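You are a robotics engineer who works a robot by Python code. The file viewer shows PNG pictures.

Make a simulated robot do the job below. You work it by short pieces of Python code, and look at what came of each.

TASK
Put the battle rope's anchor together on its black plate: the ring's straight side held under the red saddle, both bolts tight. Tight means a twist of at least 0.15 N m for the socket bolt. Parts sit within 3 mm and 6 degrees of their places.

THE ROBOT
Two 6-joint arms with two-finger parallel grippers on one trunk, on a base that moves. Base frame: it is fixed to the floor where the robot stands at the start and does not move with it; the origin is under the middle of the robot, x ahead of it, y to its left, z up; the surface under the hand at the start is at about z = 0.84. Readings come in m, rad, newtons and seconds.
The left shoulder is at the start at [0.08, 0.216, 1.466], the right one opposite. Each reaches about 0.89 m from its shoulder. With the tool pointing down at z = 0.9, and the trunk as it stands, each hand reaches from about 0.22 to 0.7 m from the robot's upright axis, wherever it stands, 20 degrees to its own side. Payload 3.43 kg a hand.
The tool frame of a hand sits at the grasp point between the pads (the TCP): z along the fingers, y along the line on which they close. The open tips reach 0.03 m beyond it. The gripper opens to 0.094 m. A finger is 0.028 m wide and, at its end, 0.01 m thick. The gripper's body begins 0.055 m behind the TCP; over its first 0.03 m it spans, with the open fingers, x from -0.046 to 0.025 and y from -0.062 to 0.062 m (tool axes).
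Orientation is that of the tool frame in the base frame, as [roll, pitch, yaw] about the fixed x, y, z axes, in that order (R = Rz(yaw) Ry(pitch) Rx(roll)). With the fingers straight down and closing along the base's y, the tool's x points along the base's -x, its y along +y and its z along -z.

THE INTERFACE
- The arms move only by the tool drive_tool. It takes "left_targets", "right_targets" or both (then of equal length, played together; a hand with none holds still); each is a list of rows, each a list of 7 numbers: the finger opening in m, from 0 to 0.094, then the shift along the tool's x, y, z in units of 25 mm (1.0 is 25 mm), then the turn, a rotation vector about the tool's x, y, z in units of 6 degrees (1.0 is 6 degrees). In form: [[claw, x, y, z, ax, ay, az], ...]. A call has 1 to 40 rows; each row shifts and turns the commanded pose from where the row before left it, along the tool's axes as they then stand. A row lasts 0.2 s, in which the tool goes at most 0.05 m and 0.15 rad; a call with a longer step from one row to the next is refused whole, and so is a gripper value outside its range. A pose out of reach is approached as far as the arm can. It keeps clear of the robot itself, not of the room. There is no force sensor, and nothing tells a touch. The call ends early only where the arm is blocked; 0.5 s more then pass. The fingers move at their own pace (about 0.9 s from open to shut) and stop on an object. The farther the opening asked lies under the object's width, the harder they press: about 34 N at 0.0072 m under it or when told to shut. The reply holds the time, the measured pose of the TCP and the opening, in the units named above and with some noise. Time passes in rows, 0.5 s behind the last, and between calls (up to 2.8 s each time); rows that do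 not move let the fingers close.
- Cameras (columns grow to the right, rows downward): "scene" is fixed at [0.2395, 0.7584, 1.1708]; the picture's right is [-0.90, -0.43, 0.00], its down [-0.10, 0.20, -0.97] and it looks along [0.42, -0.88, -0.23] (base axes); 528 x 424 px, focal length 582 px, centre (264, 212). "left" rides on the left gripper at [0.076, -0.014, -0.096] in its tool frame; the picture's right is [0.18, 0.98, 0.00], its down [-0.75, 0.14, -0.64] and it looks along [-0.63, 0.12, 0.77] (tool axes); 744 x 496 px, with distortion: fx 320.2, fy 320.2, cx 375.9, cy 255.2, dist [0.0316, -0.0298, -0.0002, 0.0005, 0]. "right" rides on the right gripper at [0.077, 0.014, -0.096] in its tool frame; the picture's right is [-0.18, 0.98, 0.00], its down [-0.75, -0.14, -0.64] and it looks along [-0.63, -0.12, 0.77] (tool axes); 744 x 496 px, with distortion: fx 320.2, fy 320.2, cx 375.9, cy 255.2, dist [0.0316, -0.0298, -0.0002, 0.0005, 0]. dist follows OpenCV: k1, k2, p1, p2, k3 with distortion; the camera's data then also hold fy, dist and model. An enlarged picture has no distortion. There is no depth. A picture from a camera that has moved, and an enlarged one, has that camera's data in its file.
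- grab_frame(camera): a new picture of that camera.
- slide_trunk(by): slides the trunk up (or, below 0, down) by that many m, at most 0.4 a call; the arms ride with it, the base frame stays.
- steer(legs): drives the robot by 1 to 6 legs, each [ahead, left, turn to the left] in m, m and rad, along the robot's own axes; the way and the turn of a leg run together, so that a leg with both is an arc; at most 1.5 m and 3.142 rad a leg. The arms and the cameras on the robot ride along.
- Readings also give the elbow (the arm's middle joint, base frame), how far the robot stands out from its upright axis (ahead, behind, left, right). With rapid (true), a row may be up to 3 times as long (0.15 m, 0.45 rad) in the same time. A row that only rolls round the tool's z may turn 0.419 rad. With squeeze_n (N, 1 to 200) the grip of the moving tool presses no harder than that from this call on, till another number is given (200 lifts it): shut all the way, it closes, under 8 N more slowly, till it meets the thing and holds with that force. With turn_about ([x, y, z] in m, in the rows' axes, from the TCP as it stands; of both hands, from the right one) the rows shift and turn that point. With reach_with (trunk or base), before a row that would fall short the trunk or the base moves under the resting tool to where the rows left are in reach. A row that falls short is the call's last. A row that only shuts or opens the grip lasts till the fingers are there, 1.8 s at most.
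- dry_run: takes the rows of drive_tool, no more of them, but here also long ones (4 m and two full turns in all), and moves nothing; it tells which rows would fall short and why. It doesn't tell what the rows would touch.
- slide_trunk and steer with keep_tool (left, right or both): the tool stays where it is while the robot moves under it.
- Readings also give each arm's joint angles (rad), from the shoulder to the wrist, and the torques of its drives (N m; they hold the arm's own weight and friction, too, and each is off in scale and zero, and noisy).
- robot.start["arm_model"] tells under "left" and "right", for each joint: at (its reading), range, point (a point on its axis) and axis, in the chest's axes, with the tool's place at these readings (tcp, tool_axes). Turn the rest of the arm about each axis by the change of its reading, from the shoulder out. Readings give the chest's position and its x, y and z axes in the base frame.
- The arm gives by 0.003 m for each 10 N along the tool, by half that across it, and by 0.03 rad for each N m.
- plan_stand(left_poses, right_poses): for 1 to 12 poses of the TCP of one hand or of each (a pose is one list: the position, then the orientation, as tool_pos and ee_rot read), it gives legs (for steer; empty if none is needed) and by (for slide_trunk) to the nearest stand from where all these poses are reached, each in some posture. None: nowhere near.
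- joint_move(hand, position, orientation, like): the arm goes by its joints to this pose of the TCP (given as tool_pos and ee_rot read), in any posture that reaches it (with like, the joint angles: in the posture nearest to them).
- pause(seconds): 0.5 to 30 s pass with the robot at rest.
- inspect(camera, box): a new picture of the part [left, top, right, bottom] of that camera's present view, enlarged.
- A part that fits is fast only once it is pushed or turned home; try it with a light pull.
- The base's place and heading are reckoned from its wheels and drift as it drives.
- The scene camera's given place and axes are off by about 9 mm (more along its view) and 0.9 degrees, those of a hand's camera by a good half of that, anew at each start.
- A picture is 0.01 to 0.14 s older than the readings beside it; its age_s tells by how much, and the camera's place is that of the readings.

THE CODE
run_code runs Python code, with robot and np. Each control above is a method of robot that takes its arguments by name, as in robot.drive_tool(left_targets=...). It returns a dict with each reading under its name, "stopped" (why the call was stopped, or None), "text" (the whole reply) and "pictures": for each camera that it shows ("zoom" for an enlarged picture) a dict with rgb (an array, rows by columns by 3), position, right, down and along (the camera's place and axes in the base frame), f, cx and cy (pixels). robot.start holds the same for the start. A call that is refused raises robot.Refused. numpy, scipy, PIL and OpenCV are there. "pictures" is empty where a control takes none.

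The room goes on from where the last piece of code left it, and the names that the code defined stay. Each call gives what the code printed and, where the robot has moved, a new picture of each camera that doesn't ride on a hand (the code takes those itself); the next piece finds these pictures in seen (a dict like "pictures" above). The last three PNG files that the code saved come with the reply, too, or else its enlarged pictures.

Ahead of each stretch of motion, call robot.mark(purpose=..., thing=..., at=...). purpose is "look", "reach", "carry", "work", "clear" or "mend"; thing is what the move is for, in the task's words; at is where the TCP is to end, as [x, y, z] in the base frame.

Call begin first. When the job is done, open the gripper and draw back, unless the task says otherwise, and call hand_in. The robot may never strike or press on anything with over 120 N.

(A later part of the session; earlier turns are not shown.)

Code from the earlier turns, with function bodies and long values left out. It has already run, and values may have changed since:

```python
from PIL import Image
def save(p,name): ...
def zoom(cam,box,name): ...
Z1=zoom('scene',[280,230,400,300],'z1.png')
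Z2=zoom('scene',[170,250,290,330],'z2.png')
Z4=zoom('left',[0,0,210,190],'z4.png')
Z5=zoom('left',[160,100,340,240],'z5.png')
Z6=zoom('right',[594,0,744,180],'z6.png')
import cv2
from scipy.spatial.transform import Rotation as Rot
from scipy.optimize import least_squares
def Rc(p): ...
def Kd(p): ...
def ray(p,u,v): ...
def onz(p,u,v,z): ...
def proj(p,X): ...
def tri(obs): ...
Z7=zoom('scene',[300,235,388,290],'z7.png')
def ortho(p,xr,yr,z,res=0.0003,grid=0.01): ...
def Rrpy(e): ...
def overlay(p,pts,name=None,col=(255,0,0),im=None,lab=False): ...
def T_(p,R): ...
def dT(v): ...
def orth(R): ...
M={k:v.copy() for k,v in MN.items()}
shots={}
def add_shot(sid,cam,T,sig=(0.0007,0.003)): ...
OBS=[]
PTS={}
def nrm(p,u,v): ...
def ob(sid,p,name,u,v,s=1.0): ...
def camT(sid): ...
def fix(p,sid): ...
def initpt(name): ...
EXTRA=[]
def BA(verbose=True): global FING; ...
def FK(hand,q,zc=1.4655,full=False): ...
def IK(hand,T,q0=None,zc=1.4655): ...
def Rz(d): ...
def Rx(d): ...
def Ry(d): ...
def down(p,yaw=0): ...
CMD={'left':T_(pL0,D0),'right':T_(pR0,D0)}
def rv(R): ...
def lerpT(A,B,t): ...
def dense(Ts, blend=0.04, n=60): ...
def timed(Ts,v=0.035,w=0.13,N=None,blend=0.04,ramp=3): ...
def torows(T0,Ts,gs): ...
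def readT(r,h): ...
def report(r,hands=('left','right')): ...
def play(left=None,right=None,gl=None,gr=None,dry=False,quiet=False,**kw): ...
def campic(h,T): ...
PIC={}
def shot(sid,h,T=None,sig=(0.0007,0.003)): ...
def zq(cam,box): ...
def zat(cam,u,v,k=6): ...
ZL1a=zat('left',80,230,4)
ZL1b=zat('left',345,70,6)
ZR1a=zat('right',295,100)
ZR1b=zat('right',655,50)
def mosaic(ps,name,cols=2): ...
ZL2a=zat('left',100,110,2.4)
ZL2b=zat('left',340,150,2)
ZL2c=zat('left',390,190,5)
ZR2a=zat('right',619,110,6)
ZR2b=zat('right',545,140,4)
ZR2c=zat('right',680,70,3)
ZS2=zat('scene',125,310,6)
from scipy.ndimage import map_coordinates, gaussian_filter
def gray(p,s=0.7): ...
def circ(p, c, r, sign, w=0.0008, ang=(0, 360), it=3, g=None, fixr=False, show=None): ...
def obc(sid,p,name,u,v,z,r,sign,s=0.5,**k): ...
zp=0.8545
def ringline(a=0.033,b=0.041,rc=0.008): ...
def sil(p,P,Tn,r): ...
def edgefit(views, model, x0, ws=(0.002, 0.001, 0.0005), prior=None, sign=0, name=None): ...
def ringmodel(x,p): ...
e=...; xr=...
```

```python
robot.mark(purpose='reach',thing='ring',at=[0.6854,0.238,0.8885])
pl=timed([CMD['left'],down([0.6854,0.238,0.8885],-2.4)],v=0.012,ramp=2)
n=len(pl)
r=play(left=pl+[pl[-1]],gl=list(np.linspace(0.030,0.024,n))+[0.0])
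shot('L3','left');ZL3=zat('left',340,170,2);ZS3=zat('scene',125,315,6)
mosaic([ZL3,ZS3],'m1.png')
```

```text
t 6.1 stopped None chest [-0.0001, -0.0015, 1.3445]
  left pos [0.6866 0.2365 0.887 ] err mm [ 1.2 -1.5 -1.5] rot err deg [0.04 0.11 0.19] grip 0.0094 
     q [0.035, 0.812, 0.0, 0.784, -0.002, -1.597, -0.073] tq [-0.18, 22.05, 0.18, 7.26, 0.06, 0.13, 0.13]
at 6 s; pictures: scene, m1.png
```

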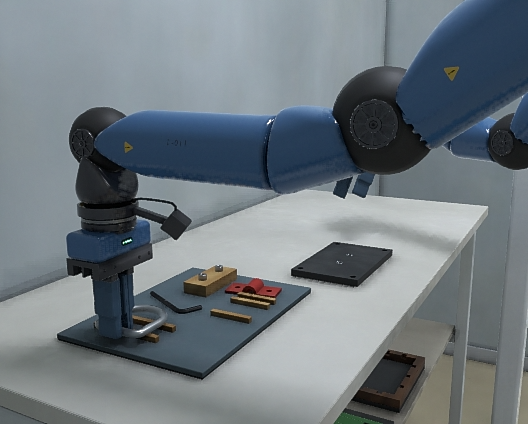

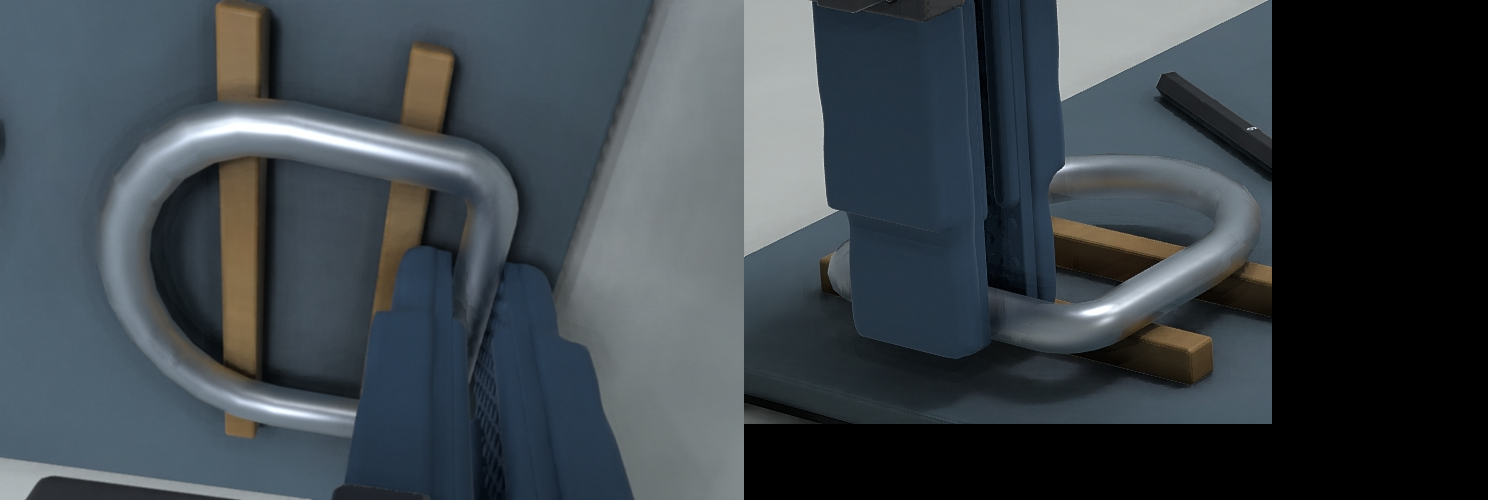

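```python
PC=(PTS['H1']+PTS['H2'])/2; d=PTS['ph1']+PTS['ph4']-PTS['ph2']-PTS['ph3']; PYAW=np.degrees(np.arctan2(-d[0],d[1])); print(PC,PYAW)
robot.mark(purpose='carry',thing='ring',at=[float(PC[0]),float(PC[1]),0.886])
pl=timed([CMD['left'],down([0.6854,0.238,0.94],-2.4),down([PC[0]+0.005,PC[1]+0.012,0.94],PYAW),down([PC[0],PC[1],0.896],PYAW)],v=0.04,blend=0.035,ramp=4)
play(left=pl,dry=True)
r=play(left=pl)
shot('L4','left');ZL4=zat('left',340,170,2);ZS4=zat('scene',340,258,6);ZR4=zat('right',610,110,3)
mosaic([PIC['L4'],ZL4,ZS4,ZR4],'m1.png')
```

```text
[ 0.5269 -0.1815  0.8544] -3.341488747918943
17 rows: every row is in reach
t 10.0 stopped None chest [0.0001, -0.0019, 1.3445]
  left pos [ 0.5272 -0.1812  0.8944] err mm [ 0.3  0.3 -1.6] rot err deg [0.16 0.16 0.1 ] grip 0.0093 
     q [-0.724, 0.766, 0.0, 0.894, 0.002, -1.663, 0.668] tq [-0.36, 22.07, -0.42, 8.4, 0.02, -0.02, 0.07]
at 10 s; pictures: scene, m1.png
```

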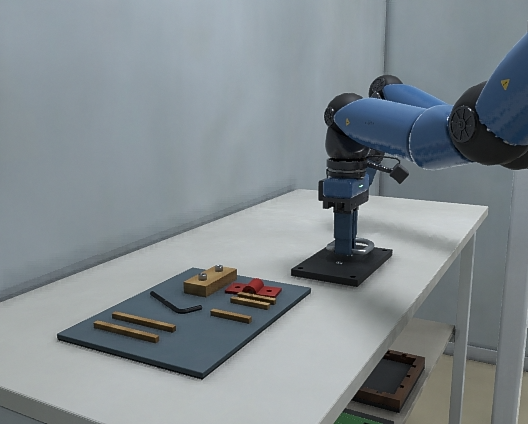

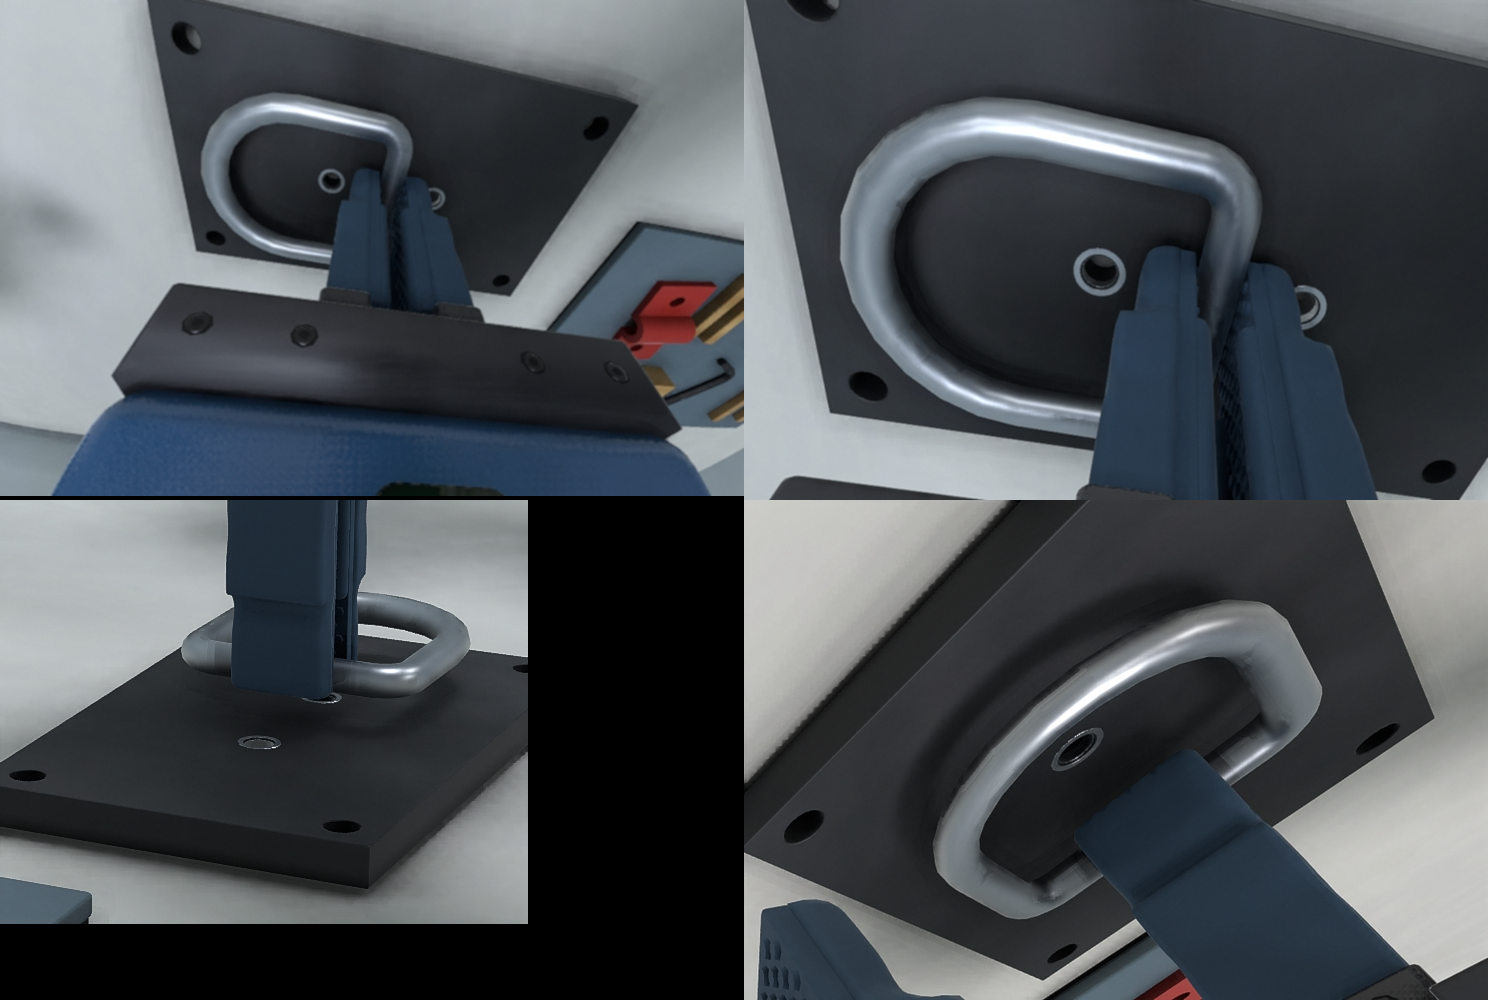

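```python
LM={'ph1':(0.005,1),'ph2':(0.005,1),'ph3':(0.005,1),'ph4':(0.005,1),'H1':(0.0062,-1),'H2':(0.0062,-1)}
def autolm(sid,names,name=None,w=0.0025):
    h=shots[sid]['cam'];base=fix(PIC[sid],sid);ims=[]
    for n in names:
        u,v=proj(base,PTS[n])[0]
        if not(8<u<736 and 8<v<488): print(n,'out');continue
        z=zat(h,u,v,6);q=fix(z,sid);r,sg=LM[n];g=gray(q,1.0);best=None
        # coarse search
        th=np.linspace(0,2*np.pi,40,endpoint=False);U=np.c_[np.cos(th),np.sin(th),0*th]
        for dx in np.arange(-w,w+1e-6,0.00025):
            for dy in np.arange(-w,w+1e-6,0.00025):
                c=PTS[n]+[dx,dy,0];a=proj(q,np.vstack([c+(r+.0003)*U,c+(r-.0003)*U]));val=map_coordinates(g,[a[:,1],a[:,0]],order=1)
                dd=sg*(val[:40]-val[40:]);s=np.mean(np.sign(dd)*np.sqrt(np.abs(dd)))
                if best is None or s>best[0]: best=(s,c)
        im=z['rgb'].copy()
        try: c,rr,e=circ(q,best[1],r,sg,w=0.0006,g=g,show=im)
        except Exception as ex: print(n,'fail');continue
        ok=e<0.00012 and abs(rr-r)<0.0004
        print(sid,n,np.round((c-PTS[n])*1e3,2),round(rr*1e3,2),round(e*1e3,3),ok);ims.append(im)
        if ok: ob(sid,z,n,*proj(q,c)[0],1.0)
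    if name: mosaic(ims,name,cols=3)
def pnp(sid):
    S=shots[sid];os_=[o for o in OBS if o[0]==sid and not o[1].startswith('F:') and o[1] in PTS]
    def f(x):
        C=S['T0']@dT(x)@M[S['cam']];r=[x/np.repeat(S['sig'],3)]
        for _,n,xy,s in os_:
            c=C[:3,:3].T@(PTS[n]-C[:3,3]);r.append((c[:2]/c[2]-xy)/s)
        return np.concatenate(r)
    s=least_squares(f,np.zeros(6),x_scale=1e-3,loss='soft_l1',f_scale=2);S['T']=S['T0']@dT(s.x)
    print(sid,'tool minus commanded, mm',np.round((S['T'][:3,3]-S['T0'][:3,3])*1e3,2),'deg',np.round(np.degrees(rv(S['T'][:3,:3]@S['T0'][:3,:3].T)),2),'res',np.round(s.fun[6:],1))
autolm('L4',['ph1','ph2','ph3','ph4','H1','H2'],'m2.png')
BA()
for n in LM: print(n,PTS[n])
PC=(PTS['H1']+PTS['H2'])/2
for views in ([(fix(ZL4,'L4'),None),(fix(ZS4,'S'),None),(fix(ZR4,'R2'),None)],):
    xr2,e=edgefit(views,ringmodel,[PC[0],PC[1],0.869,np.radians(PYAW),xr[4],xr[5],xr[6],0.0],prior=[1,1,1,1,1e-5,1e-5,1e-5,1],name='m1.png')
    print(xr2,np.degrees(xr2[[3,7]]),e,'off mm',(xr2[:3]-PC)*1e3)
```

```text
L4 ph1 [ 1.12 -0.87  0.  ] 5.03 0.048 True
L4 ph2 [ 0.9  -1.35  0.  ] 5.09 0.035 True
L4 ph3 [ 0.55 -0.64  0.  ] 5.33 0.034 True
L4 ph4 [ 0.96 -0.58  0.  ] 5.03 0.038 True
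L4 H1 [ 0.92 -1.07  0.  ] 6.26 0.036 True
L4 H2 [ 0.83 -1.05  0.  ] 6.14 0.017 True
rms 0.6247182858999875 FING [0.0138 0.001  0.0299]
left [-0.0046  0.004  -0.0004  0.0047  0.0022 -0.0068]
right [ 0.0004 -0.0019  0.0069 -0.0057 -0.0062  0.0015]
scene [0.0005 0.0088 0.0005 0.0015 0.0066 0.004 ]
L0 [ 0.0002 -0.0003 -0.0002  0.0005 -0.0004 -0.0006]
R0 [ 0.0002 -0.0001  0.0004  0.0021  0.0004 -0.0012]
L1 [-0.0005 -0.0003 -0.0003  0.0013 -0.0013  0.0005]
R1 [-0.0005 -0.0004  0.0002  0.0012 -0.0008 -0.0025]
L2 [ 0.      0.0007 -0.0004 -0.0012  0.0016 -0.0002]
R2 [ 0.0001 -0.0001 -0.0001  0.0006 -0.0004  0.0027]
L3 [-0.  0.  0. -0.  0.  0.]
L4 [ 0.0005  0.0007  0.0002 -0.0005  0.001  -0.0014]
  big R0 F:R0:-1:1:0.094 [0.2003 2.6991]
  big L2 F:L2:-1:1:0.032 [ 0.094  -4.8206]
ph1 [ 0.5777 -0.1017  0.8543]
ph2 [ 0.5681 -0.2673  0.8543]
ph3 [ 0.4762 -0.2618  0.8542]
ph4 [ 0.486  -0.0963  0.8544]
H1 [ 0.5285 -0.1569  0.8545]
H2 [ 0.5256 -0.2066  0.8544]
[ 0.5267 -0.1808  0.8699 -0.0778  0.0329  0.0399  0.0049 -0.0029] [-4.4602 -0.1643] 0.15115349968252056 off mm [-0.2969  1.0074 15.4347]
at 10 s; pictures: m1.png
```

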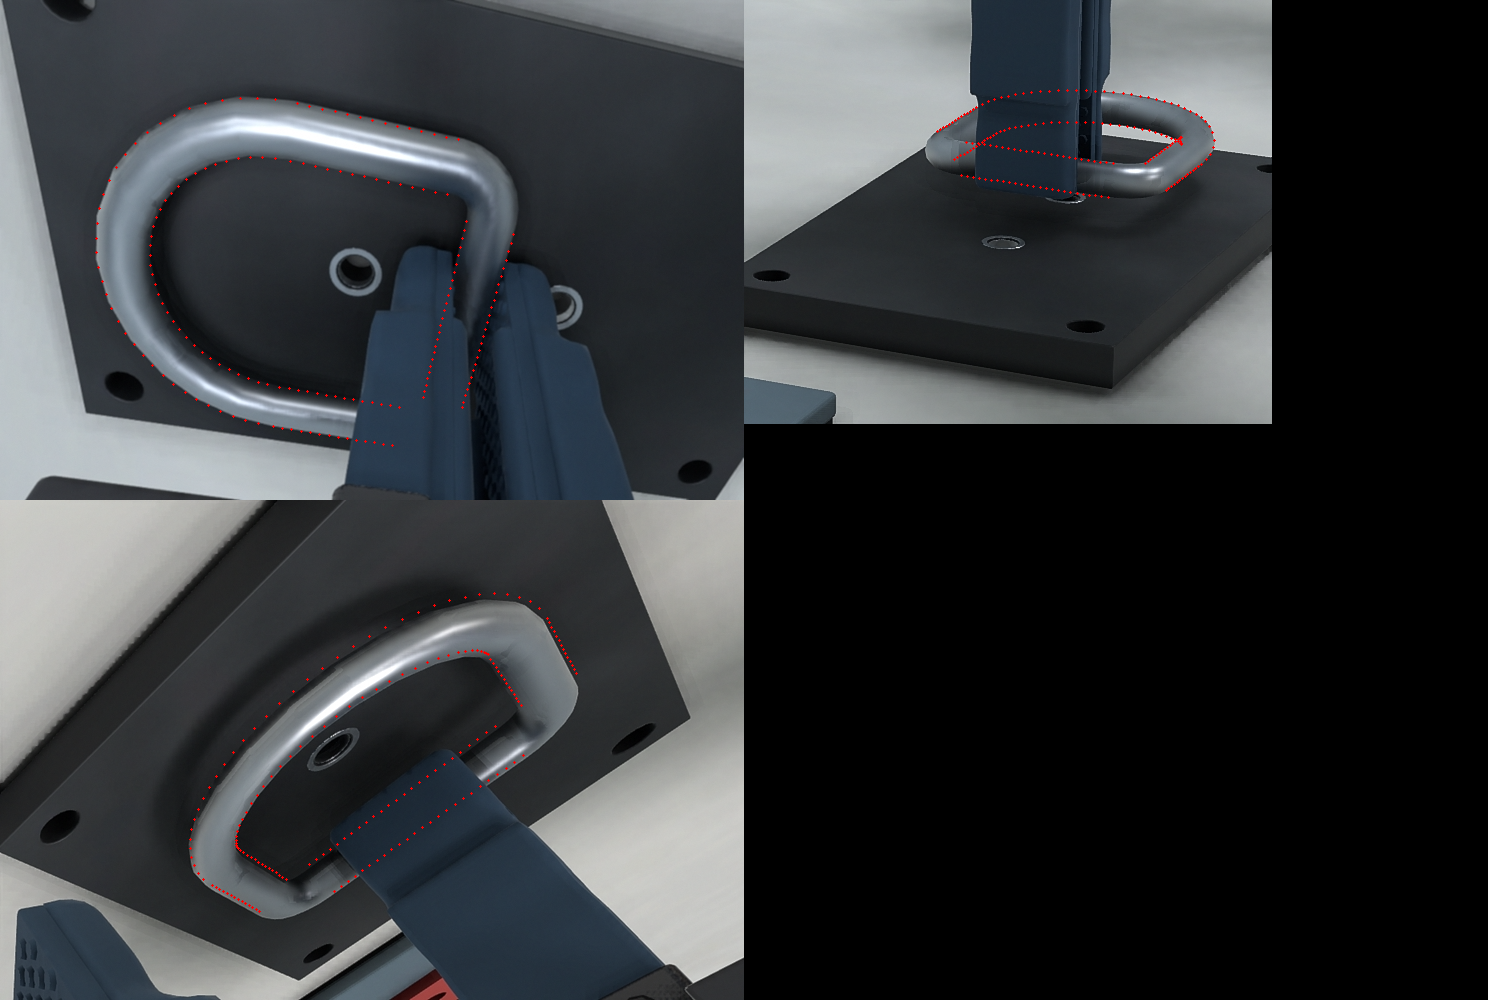

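```python
shot('R4','right');autolm('R4',['ph1','ph2','ph3','ph4','H2'],w=0.003);pnp('R4')
ZL4=zat('left',340,170,2);ZR4=zat('right',610,110,3)
def poly_out(poly):
    poly=np.array(poly,np.float32)
    return lambda t:np.array([cv2.pointPolygonTest(poly,(float(a),float(b)),False)<0 for a,b in t])
vL=(fix(ZL4,'L4'),poly_out([(395,240),(560,255),(650,500),(335,500)]));vS=(fix(ZS4,'S'),poly_out([(222,0),(370,0),(362,160),(338,200),(225,195)]));vR=(fix(ZR4,'R4'),poly_out([(325,330),(450,243),(670,470),(450,500)]))
for views in ([vL],[vL,vS],[vL,vR],[vL,vS,vR]):
    xr2,e=edgefit(views,ringmodel,[PC[0],PC[1]+0.0007,0.8695,np.radians(PYAW),xr[4],xr[5],xr[6],0.0],prior=[1,1,1,1,1e-5,1e-5,1e-5,1],name='m1.png')
    print(xr2,np.degrees(xr2[[3,7]]),e,'off mm',(xr2[:3]-PC)*1e3)
```

```text
R4 ph1 [1.38 1.33 0.  ] 5.05 0.064 True
R4 ph2 [0.4  0.87 0.  ] 5.04 0.034 True
ph3 out
R4 ph4 [1.04 1.41 0.  ] 5.12 0.097 True
R4 H2 [0.62 1.06 0.  ] 6.25 0.049 True
R4 tool minus commanded, mm [ 0.36 -0.37 -0.21] deg [-0.02  0.03  0.26] res [ 0.5 -0.7 -0.5  0.1 -0.   0.3  0.1  0.1]
[ 0.5262 -0.1807  0.8702 -0.071   0.0329  0.0399  0.0049  0.0027] [-4.0671  0.1535] 0.028104795315808104 off mm [-0.8325  1.0882 15.6981]
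[ 0.5261 -0.1806  0.8704 -0.0689  0.0328  0.0399  0.0049  0.003 ] [-3.9473  0.1693] 0.04559741132011307 off mm [-0.9477  1.1172 15.8921]
[ 0.5264 -0.1806  0.8699 -0.0731  0.033   0.0399  0.0049 -0.0004] [-4.1858 -0.0226] 0.05380489392471142 off mm [-0.617   1.1369 15.456 ]
[ 0.5264 -0.1807  0.8701 -0.0726  0.0329  0.0399  0.0049  0.0011] [-4.1572  0.0648] 0.07151422411070439 off mm [-0.6336  1.0307 15.6512]
at 10 s; pictures: m1.png
```

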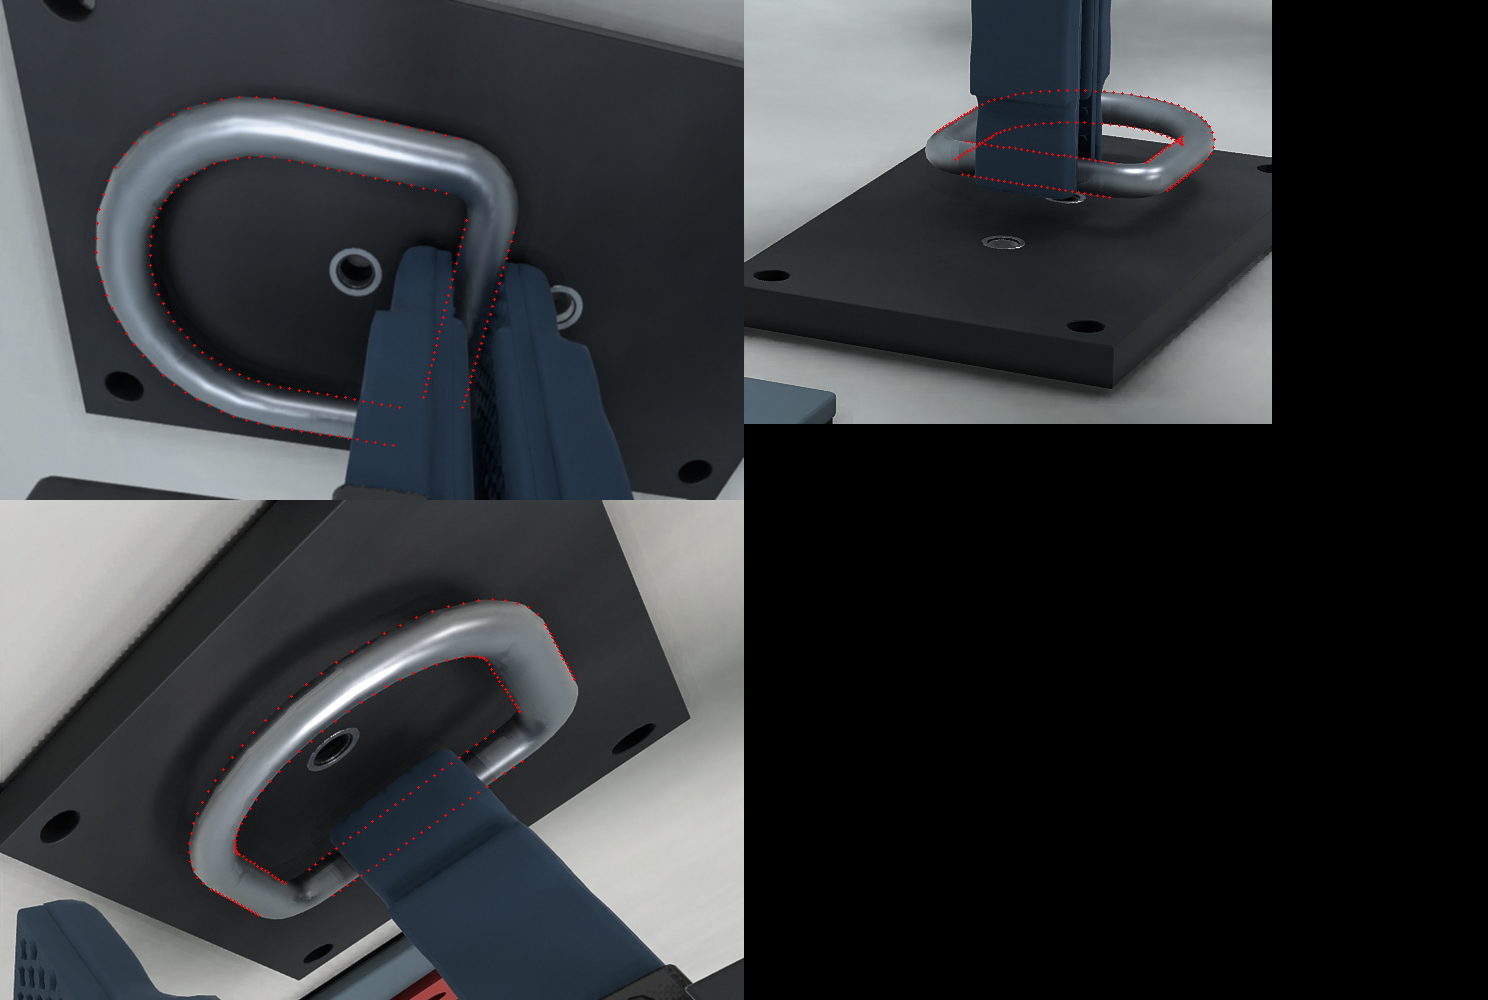

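```python
p=CMD['left'][:3,3].copy();tgt=p+[0.0006,-0.0010,-0.0108];y2=PYAW+0.7
robot.mark(purpose='carry',thing='ring',at=list(map(float,tgt)))
pl=timed([CMD['left'],down(tgt+[0,0,0.005],y2),down(tgt,y2)],v=0.004,ramp=2,blend=0.002)
r=play(left=pl)
robot.mark(purpose='clear',thing='ring',at=list(map(float,tgt+[0,0,0.04])))
r=play(left=[CMD['left']],gl=0.026)
SC=(PTS['sh_far']+PTS['sh_near'])/2;d=PTS['sh_far']-PTS['sh_near'];SYAW=np.degrees(np.arctan2(d[1],d[0]))-90;print(SC,SYAW)
robot.mark(purpose='reach',thing='red saddle',at=[float(SC[0]),float(SC[1]),0.886])
pl=timed([CMD['left'],down(tgt+[0,0,0.048],y2),down([SC[0],SC[1],0.932],SYAW),down([SC[0],SC[1],0.918],SYAW)],v=0.035,blend=0.025)
n=len(pl);gl=[0.026]*4+list(np.linspace(0.03,0.040,4))
play(left=pl,gl=gl,dry=True)
r=play(left=pl,gl=gl)
shot('L5','left');shot('R5','right');ZL5=zat('left',385,150,2);ZS5=zat('scene',250,285,6);ZR5=zat('right',610,110,3);ZS5b=zat('scene',340,258,6)
mosaic([PIC['L5'],ZL5,ZS5,ZR5],'m1.png')
```

```text
t 11.3 stopped None chest [0.0002, -0.0018, 1.3445]
  left pos [ 0.5278 -0.1824  0.8847] err mm [ 0.3  0.1 -0.5] rot err deg [-0.31  0.19 -0.03] grip 0.0093 
     q [-0.724, 0.77, 0.0, 0.853, 0.003, -1.621, 0.679] tq [-0.81, 21.81, -0.43, 6.93, 0.19, 0.28, 0.0]
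t 12.1 stopped None chest [0.0001, -0.0017, 1.3445]
  left pos [ 0.528  -0.1827  0.8843] err mm [ 0.5 -0.2 -0.9] rot err deg [-0.31  0.19 -0.03] grip 0.0264 
     q [-0.724, 0.773, 0.0, 0.846, 0.005, -1.618, 0.679] tq [-0.32, 21.14, -0.13, 7.77, -0.04, 0.07, 0.08]
[0.605  0.0201 0.8545] -83.17048180566371
15 rows: every row is in reach
t 15.7 stopped None chest [-0.0001, -0.0015, 1.3445]
  left pos [0.6057 0.0209 0.917 ] err mm [ 0.7  0.8 -1. ] rot err deg [ 0.1   0.1  -0.06] grip 0.0404 
     q [-0.356, 0.635, 0.0, 1.201, 0.0, -1.84, -1.096] tq [-0.35, 19.86, -0.42, 7.16, -0.13, 0.07, 0.04]
at 16 s; pictures: scene, m1.png
```

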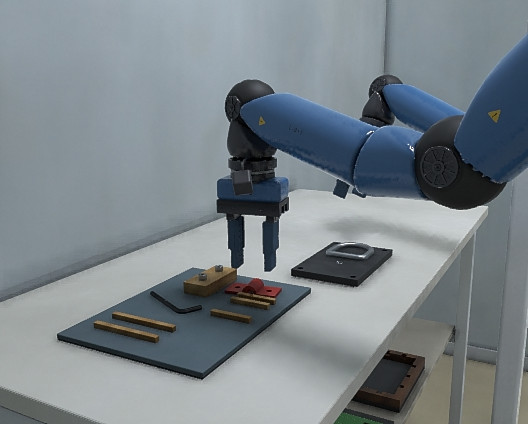

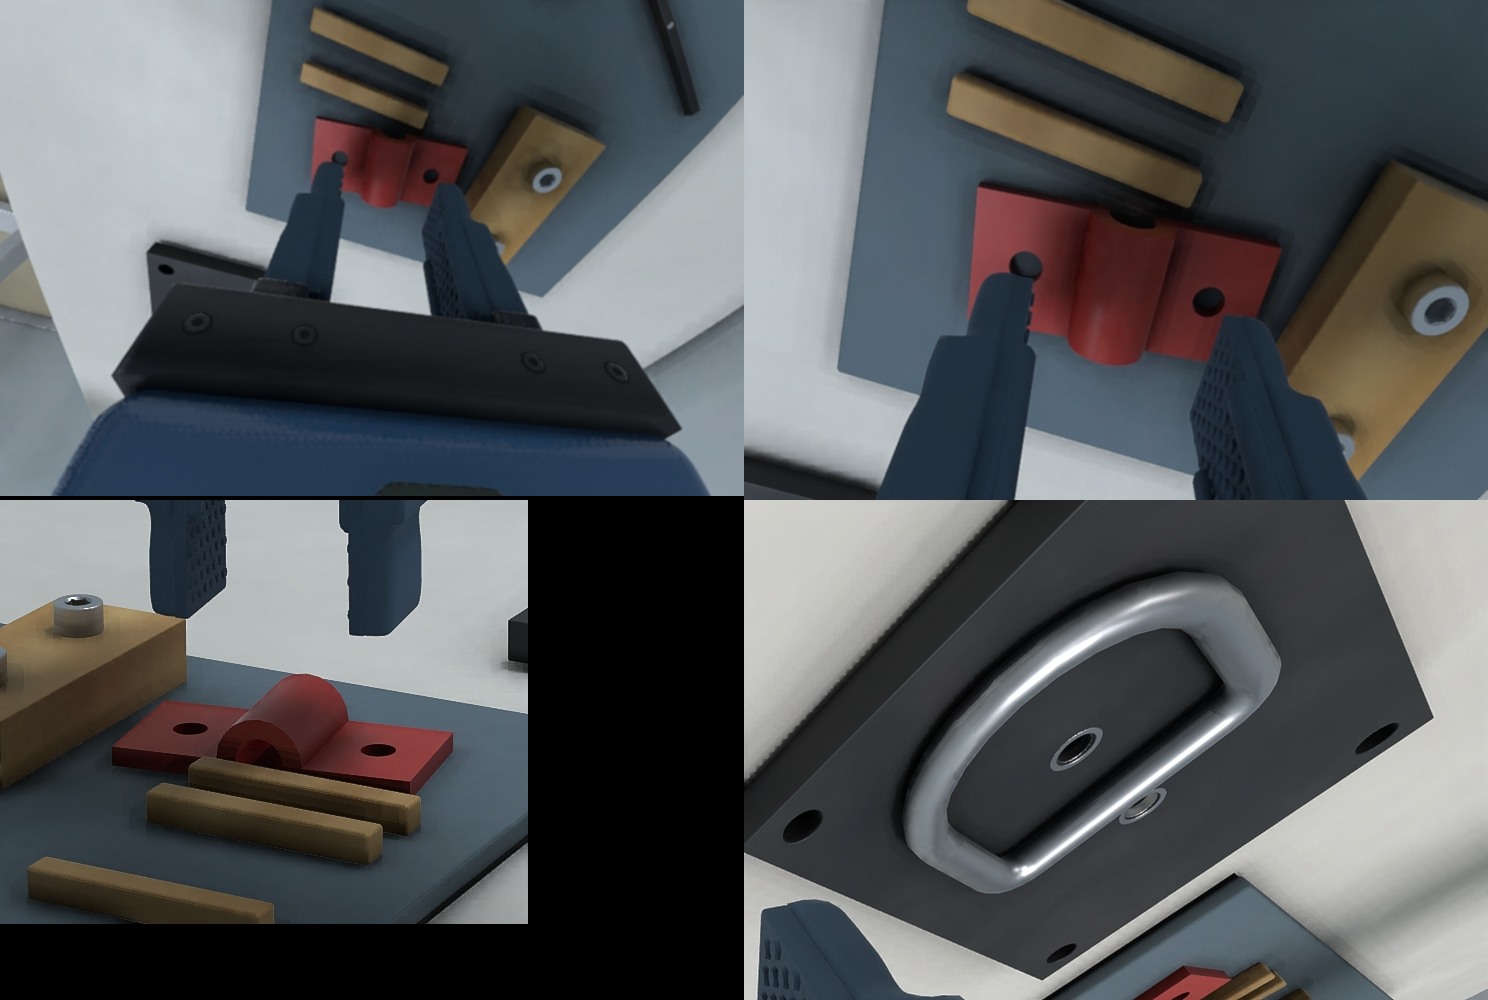

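```python
autolm('R5',['ph1','ph2','ph4','H2'],w=0.003);pnp('R5')
xr3,e=edgefit([(fix(ZS5b,'S'),None),(fix(ZR5,'R5'),None)],ringmodel,[PC[0],PC[1],PC[2]+0.005,np.radians(PYAW),xr[4],xr[5],xr[6],0.0],prior=[1,1,1,1,1e-5,1e-5,1e-5,1e-4])
print('ring',xr3,np.degrees(xr3[[3,7]]),e,'off mm',(xr3[:3]-PC)*1e3)
ZL5a=zat('left',390,160,4);ZL5b=zat('left',560,165,4);ZL5c=zat('left',680,60,4)
mosaic([ZL5a,ZL5b,ZL5c,ZS5],'m1.png')
```

```text
R5 ph1 [1.37 0.72 0.  ] 5.03 0.053 True
R5 ph2 [0.42 0.38 0.  ] 5.04 0.034 True
R5 ph4 [1.18 0.53 0.  ] 4.92 0.091 True
R5 H2 [0.67 0.57 0.  ] 6.22 0.053 True
R5 tool minus commanded, mm [ 0.32 -0.19 -0.08] deg [-0.01  0.07  0.26] res [ 0.3 -0.7 -0.2  0.2  0.3  0.3 -0.2  0.1]
ring [ 0.5275 -0.1829  0.8594 -0.0679  0.0329  0.0399  0.005   0.    ] [-3.8929  0.0004] 0.05551883938080385 off mm [ 0.4285 -1.1149  4.963 ]
at 16 s; pictures: m1.png
```

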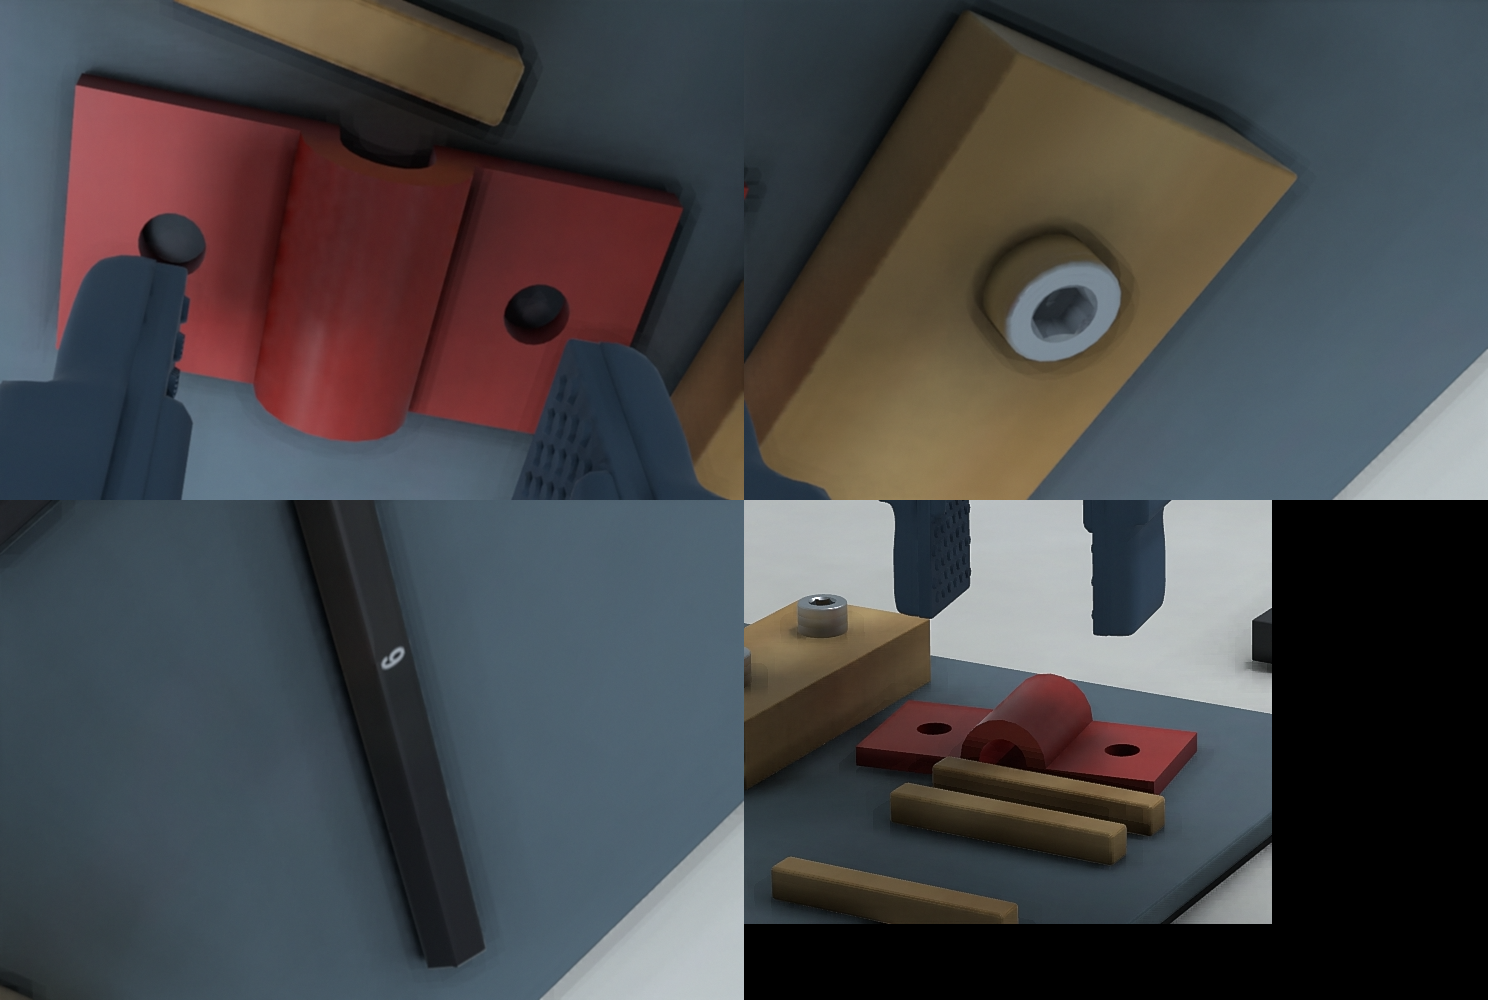

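```python
OBS[:]=[o for o in OBS if o[1] not in('sh_far','sh_near','boltA','boltB')]
zs=0.8545
for sid,p,n,u,v,k in [('L5',ZL5a,'sh_far',537,314,{}),('L5',ZL5a,'sh_near',172,244,dict(ang=(-10,190))),('S',ZS5,'sh_far',190,229,{}),('S',ZS5,'sh_near',378,250,{}),('L0',Z4,'sh_near',272,124,{}),('L0',Z4,'sh_far',349,281,{}),('R0',Z6,'sh_near',466,25,{}),('R0',Z6,'sh_far',410,216,{})]:
    obc(sid,p,n,u,v,zs,0.0044,1,s=0.8,**k)
for sid,p,n,u,v,sg in [('L5',ZL5b,'boltB',1063-744,311,-1),('L0',Z4,'boltA',295,399,0),('L0',Z4,'boltB',421,426,0),('R0',Z6,'boltA',325,386,0),('R0',Z6,'boltB',469,368,0)]:
    obc(sid,p,n,u,v,0.875,0.0063,sg,s=0.8)
ob('S',ZS5,'boltA',78.5,101.5,1);ob('S',Z2,'boltB',143,144,1)
for sid,p,n,u,v in [('L5',ZL5b,'blk2',1019-744,54),('L5',ZL5b,'blk3',1298-744,177),('L5',ZL5c,'keydot',393,157),('L5',ZL5a,'sad3',683,208),('L5',ZL5a,'sad2',77,86),('S',ZS5,'sad2',411,282),('S',ZS5,'sad3',112,247),('S',ZS5,'sad1',453,232),('L0',Z4,'sad2',305,78)]: ob(sid,p,n,u,v,1.5)
ob('L5',ZL5a,'F:L5:1:1:0.040',568,339,2.5);ob('L5',ZL5a,'F:L5:1:-1:0.040',188,268,2.5)
OBS[:]=[o for o in OBS if o[1]!='F:L2:-1:1:0.032']
autolm('L5',['ph4'],w=0.004)
BA()
for n in PTS: print(n,PTS[n])
SC=(PTS['sh_far']+PTS['sh_near'])/2;d=PTS['sh_far']-PTS['sh_near'];print(np.linalg.norm(d),np.degrees(np.arctan2(d[1],d[0]))-90)
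print('saddle in tool',np.linalg.inv(shots['L5']['T'])@np.r_[SC,1])
```

```text
L5 sh_far [0.6305 0.0242 0.8545] 4.42 0.016 [-0.8683  0.7454]
L5 sh_near [0.5808 0.0185 0.8545] 4.41 0.015 [-0.3761  1.4574]
S sh_far [0.63   0.0236 0.8545] 4.36 0.048 [-0.1729 -0.7504]
S sh_near [0.5804 0.0175 0.8545] 4.35 0.031 [-0.123  -0.2726]
L0 sh_near [0.5804 0.017  0.8545] 4.33 0.033 [-0.4182  0.6474]
L0 sh_far [0.6301 0.0229 0.8545] 4.3 0.033 [-0.1947  0.8599]
R0 sh_near [0.5803 0.0172 0.8545] 4.41 0.017 [0.1114 0.498 ]
R0 sh_far [0.6299 0.0229 0.8545] 4.41 0.017 [-0.7689  0.3182]
L5 boltB [0.6775 0.0475 0.875 ] 6.51 0.019 [-0.4541  1.4748]
L0 boltA [0.6751 0.0001 0.875 ] 6.41 0.05 [0.1758 2.5839]
L0 boltB [0.677  0.0462 0.875 ] 6.41 0.063 [-1.0153  1.3424]
R0 boltA [0.6747 0.0005 0.875 ] 6.44 0.064 [-0.9637  1.225 ]
R0 boltB [0.6767 0.0464 0.875 ] 6.47 0.072 [0.2229 0.2477]
L5 ph4 [0.92 1.63 0.  ] 5.11 0.033 True
rms 0.4676760771760437 FING [0.0137 0.0009 0.0299]
left [-0.0044  0.004  -0.0001  0.004   0.0012 -0.007 ]
right [ 0.0001 -0.0017  0.0073 -0.0041 -0.0046  0.0016]
scene [0.0001 0.0092 0.0007 0.002  0.0067 0.0048]
L0 [ 0.0001 -0.0002 -0.0002 -0.0005 -0.0001 -0.0002]
R0 [ 0.0001 -0.0002  0.0005  0.0019 -0.0002 -0.0005]
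L1 [-0.0006 -0.0002 -0.0003  0.0014 -0.0011  0.0002]
R1 [-0.0005 -0.0003  0.0002  0.0008 -0.0008 -0.001 ]
L2 [-0.      0.0009 -0.0005 -0.0011  0.0018 -0.0003]
R2 [ 0.0001  0.0002 -0.0001  0.0022 -0.0014  0.0044]
L3 [ 0.  0.  0. -0.  0. -0.]
L4 [ 0.0006  0.0009  0.0002 -0.0012  0.0011 -0.0012]
R4 [ 0.     -0.0003  0.0001 -0.0003  0.0007 -0.0022]
L5 [-0.0006 -0.0004 -0.0001  0.0014 -0.0008  0.0003]
R5 [-0.0001 -0.0001  0.0001 -0.0008  0.001  -0.002 ]
blk1 [ 0.6543 -0.02    0.8671]
blk2 [0.6583 0.0693 0.8671]
blk3 [0.6978 0.0676 0.8671]
blk4 [ 0.6938 -0.0217  0.867 ]
boltA [0.6749 0.0007 0.8751]
boltB [0.6771 0.0467 0.8751]
keydot [0.6962 0.1164 0.8556]
pc1 [ 0.5906 -0.0902  0.8542]
pc2 [ 0.5793 -0.2794  0.8542]
ph1 [ 0.578  -0.1015  0.8543]
ph2 [ 0.5682 -0.267   0.8542]
sad1 [ 0.5688 -0.0017  0.8543]
sad3 [0.6421 0.0428 0.8544]
sad4 [0.6459 0.0073 0.8544]
sh_far [0.6302 0.0233 0.8544]
sh_near [0.5805 0.0175 0.8544]
tr1 [0.546  0.2647 0.8487]
tr2 [0.7653 0.2551 0.8487]
tr3 [ 0.7512 -0.0427  0.8489]
H1 [ 0.5287 -0.1566  0.8544]
H2 [ 0.5258 -0.2064  0.8544]
pc4 [ 0.475  -0.0841  0.8543]
ph3 [ 0.4763 -0.2614  0.8542]
ph4 [ 0.4862 -0.0961  0.8543]
sad2 [0.5647 0.0336 0.8539]
0.05002108122717001 -83.41008320943567
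saddle in tool [0.0008 0.0008 0.0637 1.    ]
at 16 s; pictures: 089_zoom.png
```

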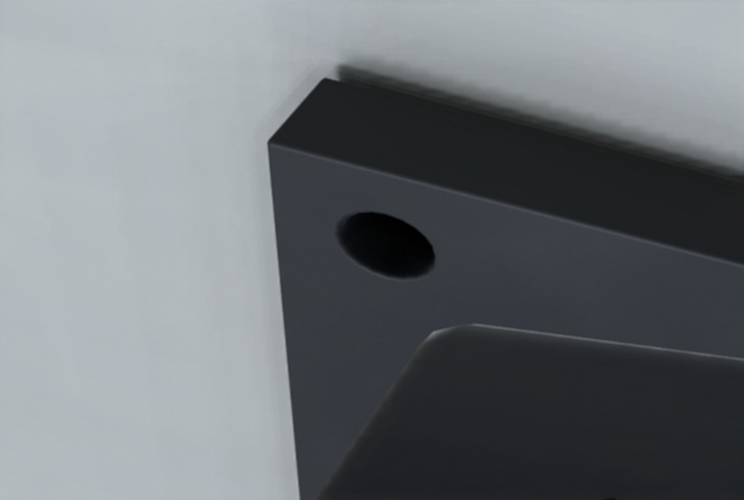

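```python
SYAW=np.degrees(np.arctan2(d[1],d[0]))-90
ex=d/np.linalg.norm(d);ex[2]=0;ey=np.cross([0,0,1],ex)
def onplane(p,u,v,P0,n):
    o,w=ray(p,u,v);return o+w*((P0-o)@n)/(w@n)
def facemap(p,P0,e1,e2,r1,r2,res=0.00005):
    a=np.arange(r1[0],r1[1],res);b=np.arange(r2[1],r2[0],-res);B,A=np.meshgrid(b,a,indexing='ij')
    uv=proj(p,P0+A.reshape(-1,1)*e1+B.reshape(-1,1)*e2).reshape(*A.shape,2).astype('f')
    im=cv2.remap(np.ascontiguousarray(p['rgb']),uv[...,0],uv[...,1],cv2.INTER_CUBIC)
    im=(255*(im/255.)**0.6).astype(np.uint8)
    for x in np.arange(np.ceil(r1[0]/0.002),r1[1]/0.002)*0.002:
        for y in np.arange(np.ceil(r2[0]/0.002),r2[1]/0.002)*0.002:
            cv2.circle(im,(int(round((x-r1[0])/res)),int(round((r2[1]-y)/res))),3 if abs(x)+abs(y)<1e-6 else 1,(0,255,0),-1)
    return im
Zs=zat('scene',250,285,6)
a=facemap(fix(Zs,'S'),SC+0.018*ey,-ex,np.array([0,0,1.]),(-0.018,0.018),(-0.008,0.014))
b=facemap(fix(Z6,'R0'),SC-0.018*ey,ex,np.array([0,0,1.]),(-0.018,0.018),(-0.008,0.014))
Image.fromarray(np.hstack([a,b])).save('m1.png')
```

```text
at 16 s; pictures: m1.png
```

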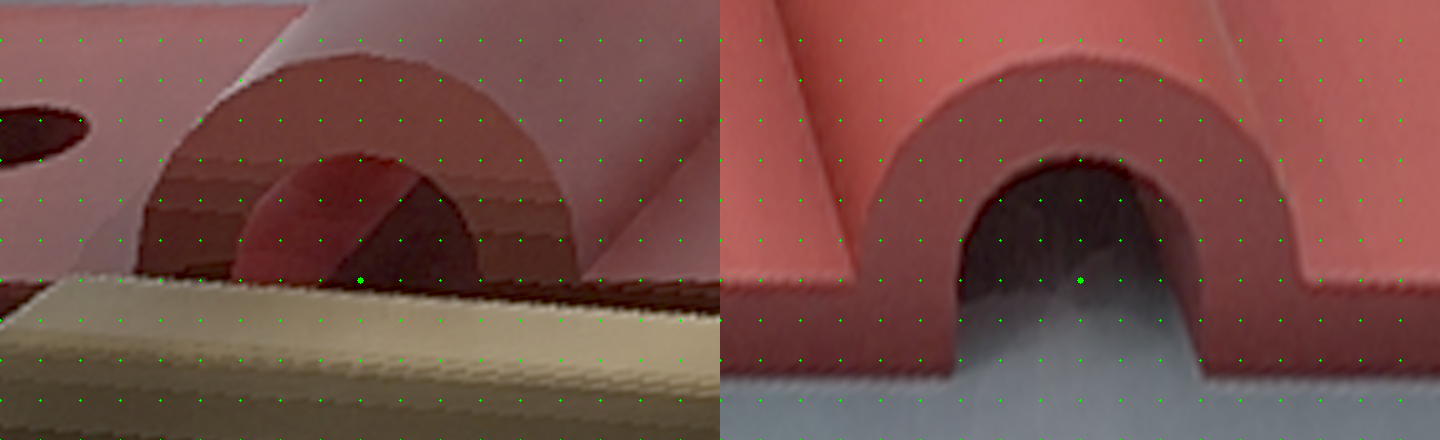

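```python
tg=np.array([0.6055,0.0206,0.8850])
robot.mark(purpose='reach',thing='red saddle',at=list(map(float,tg)))
pl=timed([CMD['left'],down(tg,SYAW)],v=0.011,ramp=2);n=len(pl)
r=play(left=pl+[pl[-1]],gl=list(np.linspace(0.038,0.033,n))+[0.0])
shot('L6','left');ZL6=zat('left',390,180,3);ZS6=zat('scene',250,285,6)
mosaic([ZL6,ZS6],'m1.png')
```

```text
t 17.8 stopped None chest [0.0001, -0.0017, 1.3445]
  left pos [0.6068 0.0198 0.8852] err mm [ 1.3 -0.8  0.2] rot err deg [0.09 0.22 0.18] grip 0.0214 
     q [-0.356, 0.627, 0.0, 1.112, 0.002, -1.744, -1.096] tq [0.58, 18.74, 0.36, 6.42, -0.33, -0.17, 0.0]
at 18 s; pictures: scene, m1.png
```

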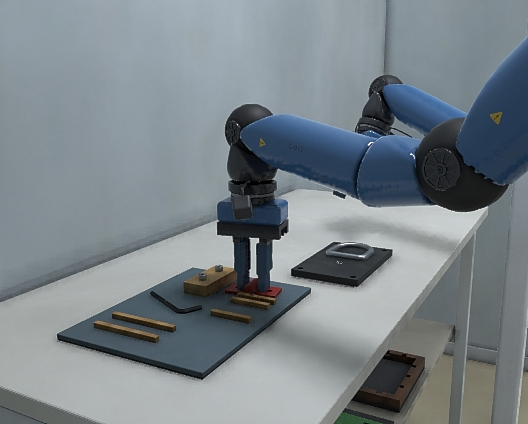

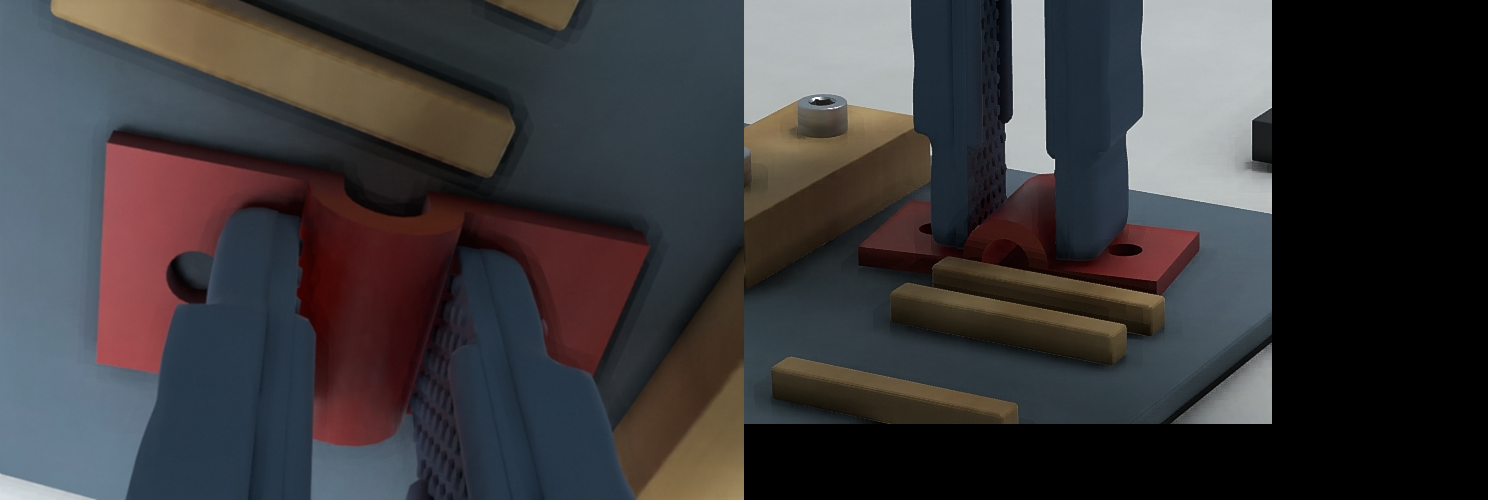

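```python
PC=(PTS['H1']+PTS['H2'])/2; d=PTS['ph1']+PTS['ph4']-PTS['ph2']-PTS['ph3']; PYAW=np.degrees(np.arctan2(-d[0],d[1])); print(PC,PYAW)
robot.mark(purpose='carry',thing='red saddle',at=[float(PC[0]),float(PC[1]),0.890])
pl=timed([CMD['left'],down(tg+[0,0,0.052],SYAW),down([PC[0],PC[1],0.932],PYAW),down([PC[0],PC[1],0.904],PYAW)],v=0.03,w=0.13,blend=0.022,ramp=4)
play(left=pl,dry=True)
r=play(left=pl)
shot('L7','left');shot('R7','right');ZL7=zat('left',390,180,3);ZS7=zat('scene',340,255,6);ZR7=zat('right',615,115,4)
mosaic([PIC['L7'],ZL7,ZS7,ZR7],'m1.png')
```

```text
[ 0.5272 -0.1815  0.8544] -3.3997654005523716
17 rows: every row is in reach
t 21.6 stopped None chest [0.0001, -0.0017, 1.3445]
  left pos [ 0.5274 -0.1799  0.9029] err mm [ 0.2  1.6 -1.1] rot err deg [-0.14  0.18 -0.19] grip 0.0214 
     q [-0.724, 0.766, 0.0, 0.918, 0.002, -1.684, 0.663] tq [0.01, 23.03, 0.1, 8.08, -0.04, -0.03, -0.03]
at 22 s; pictures: scene, m1.png
```

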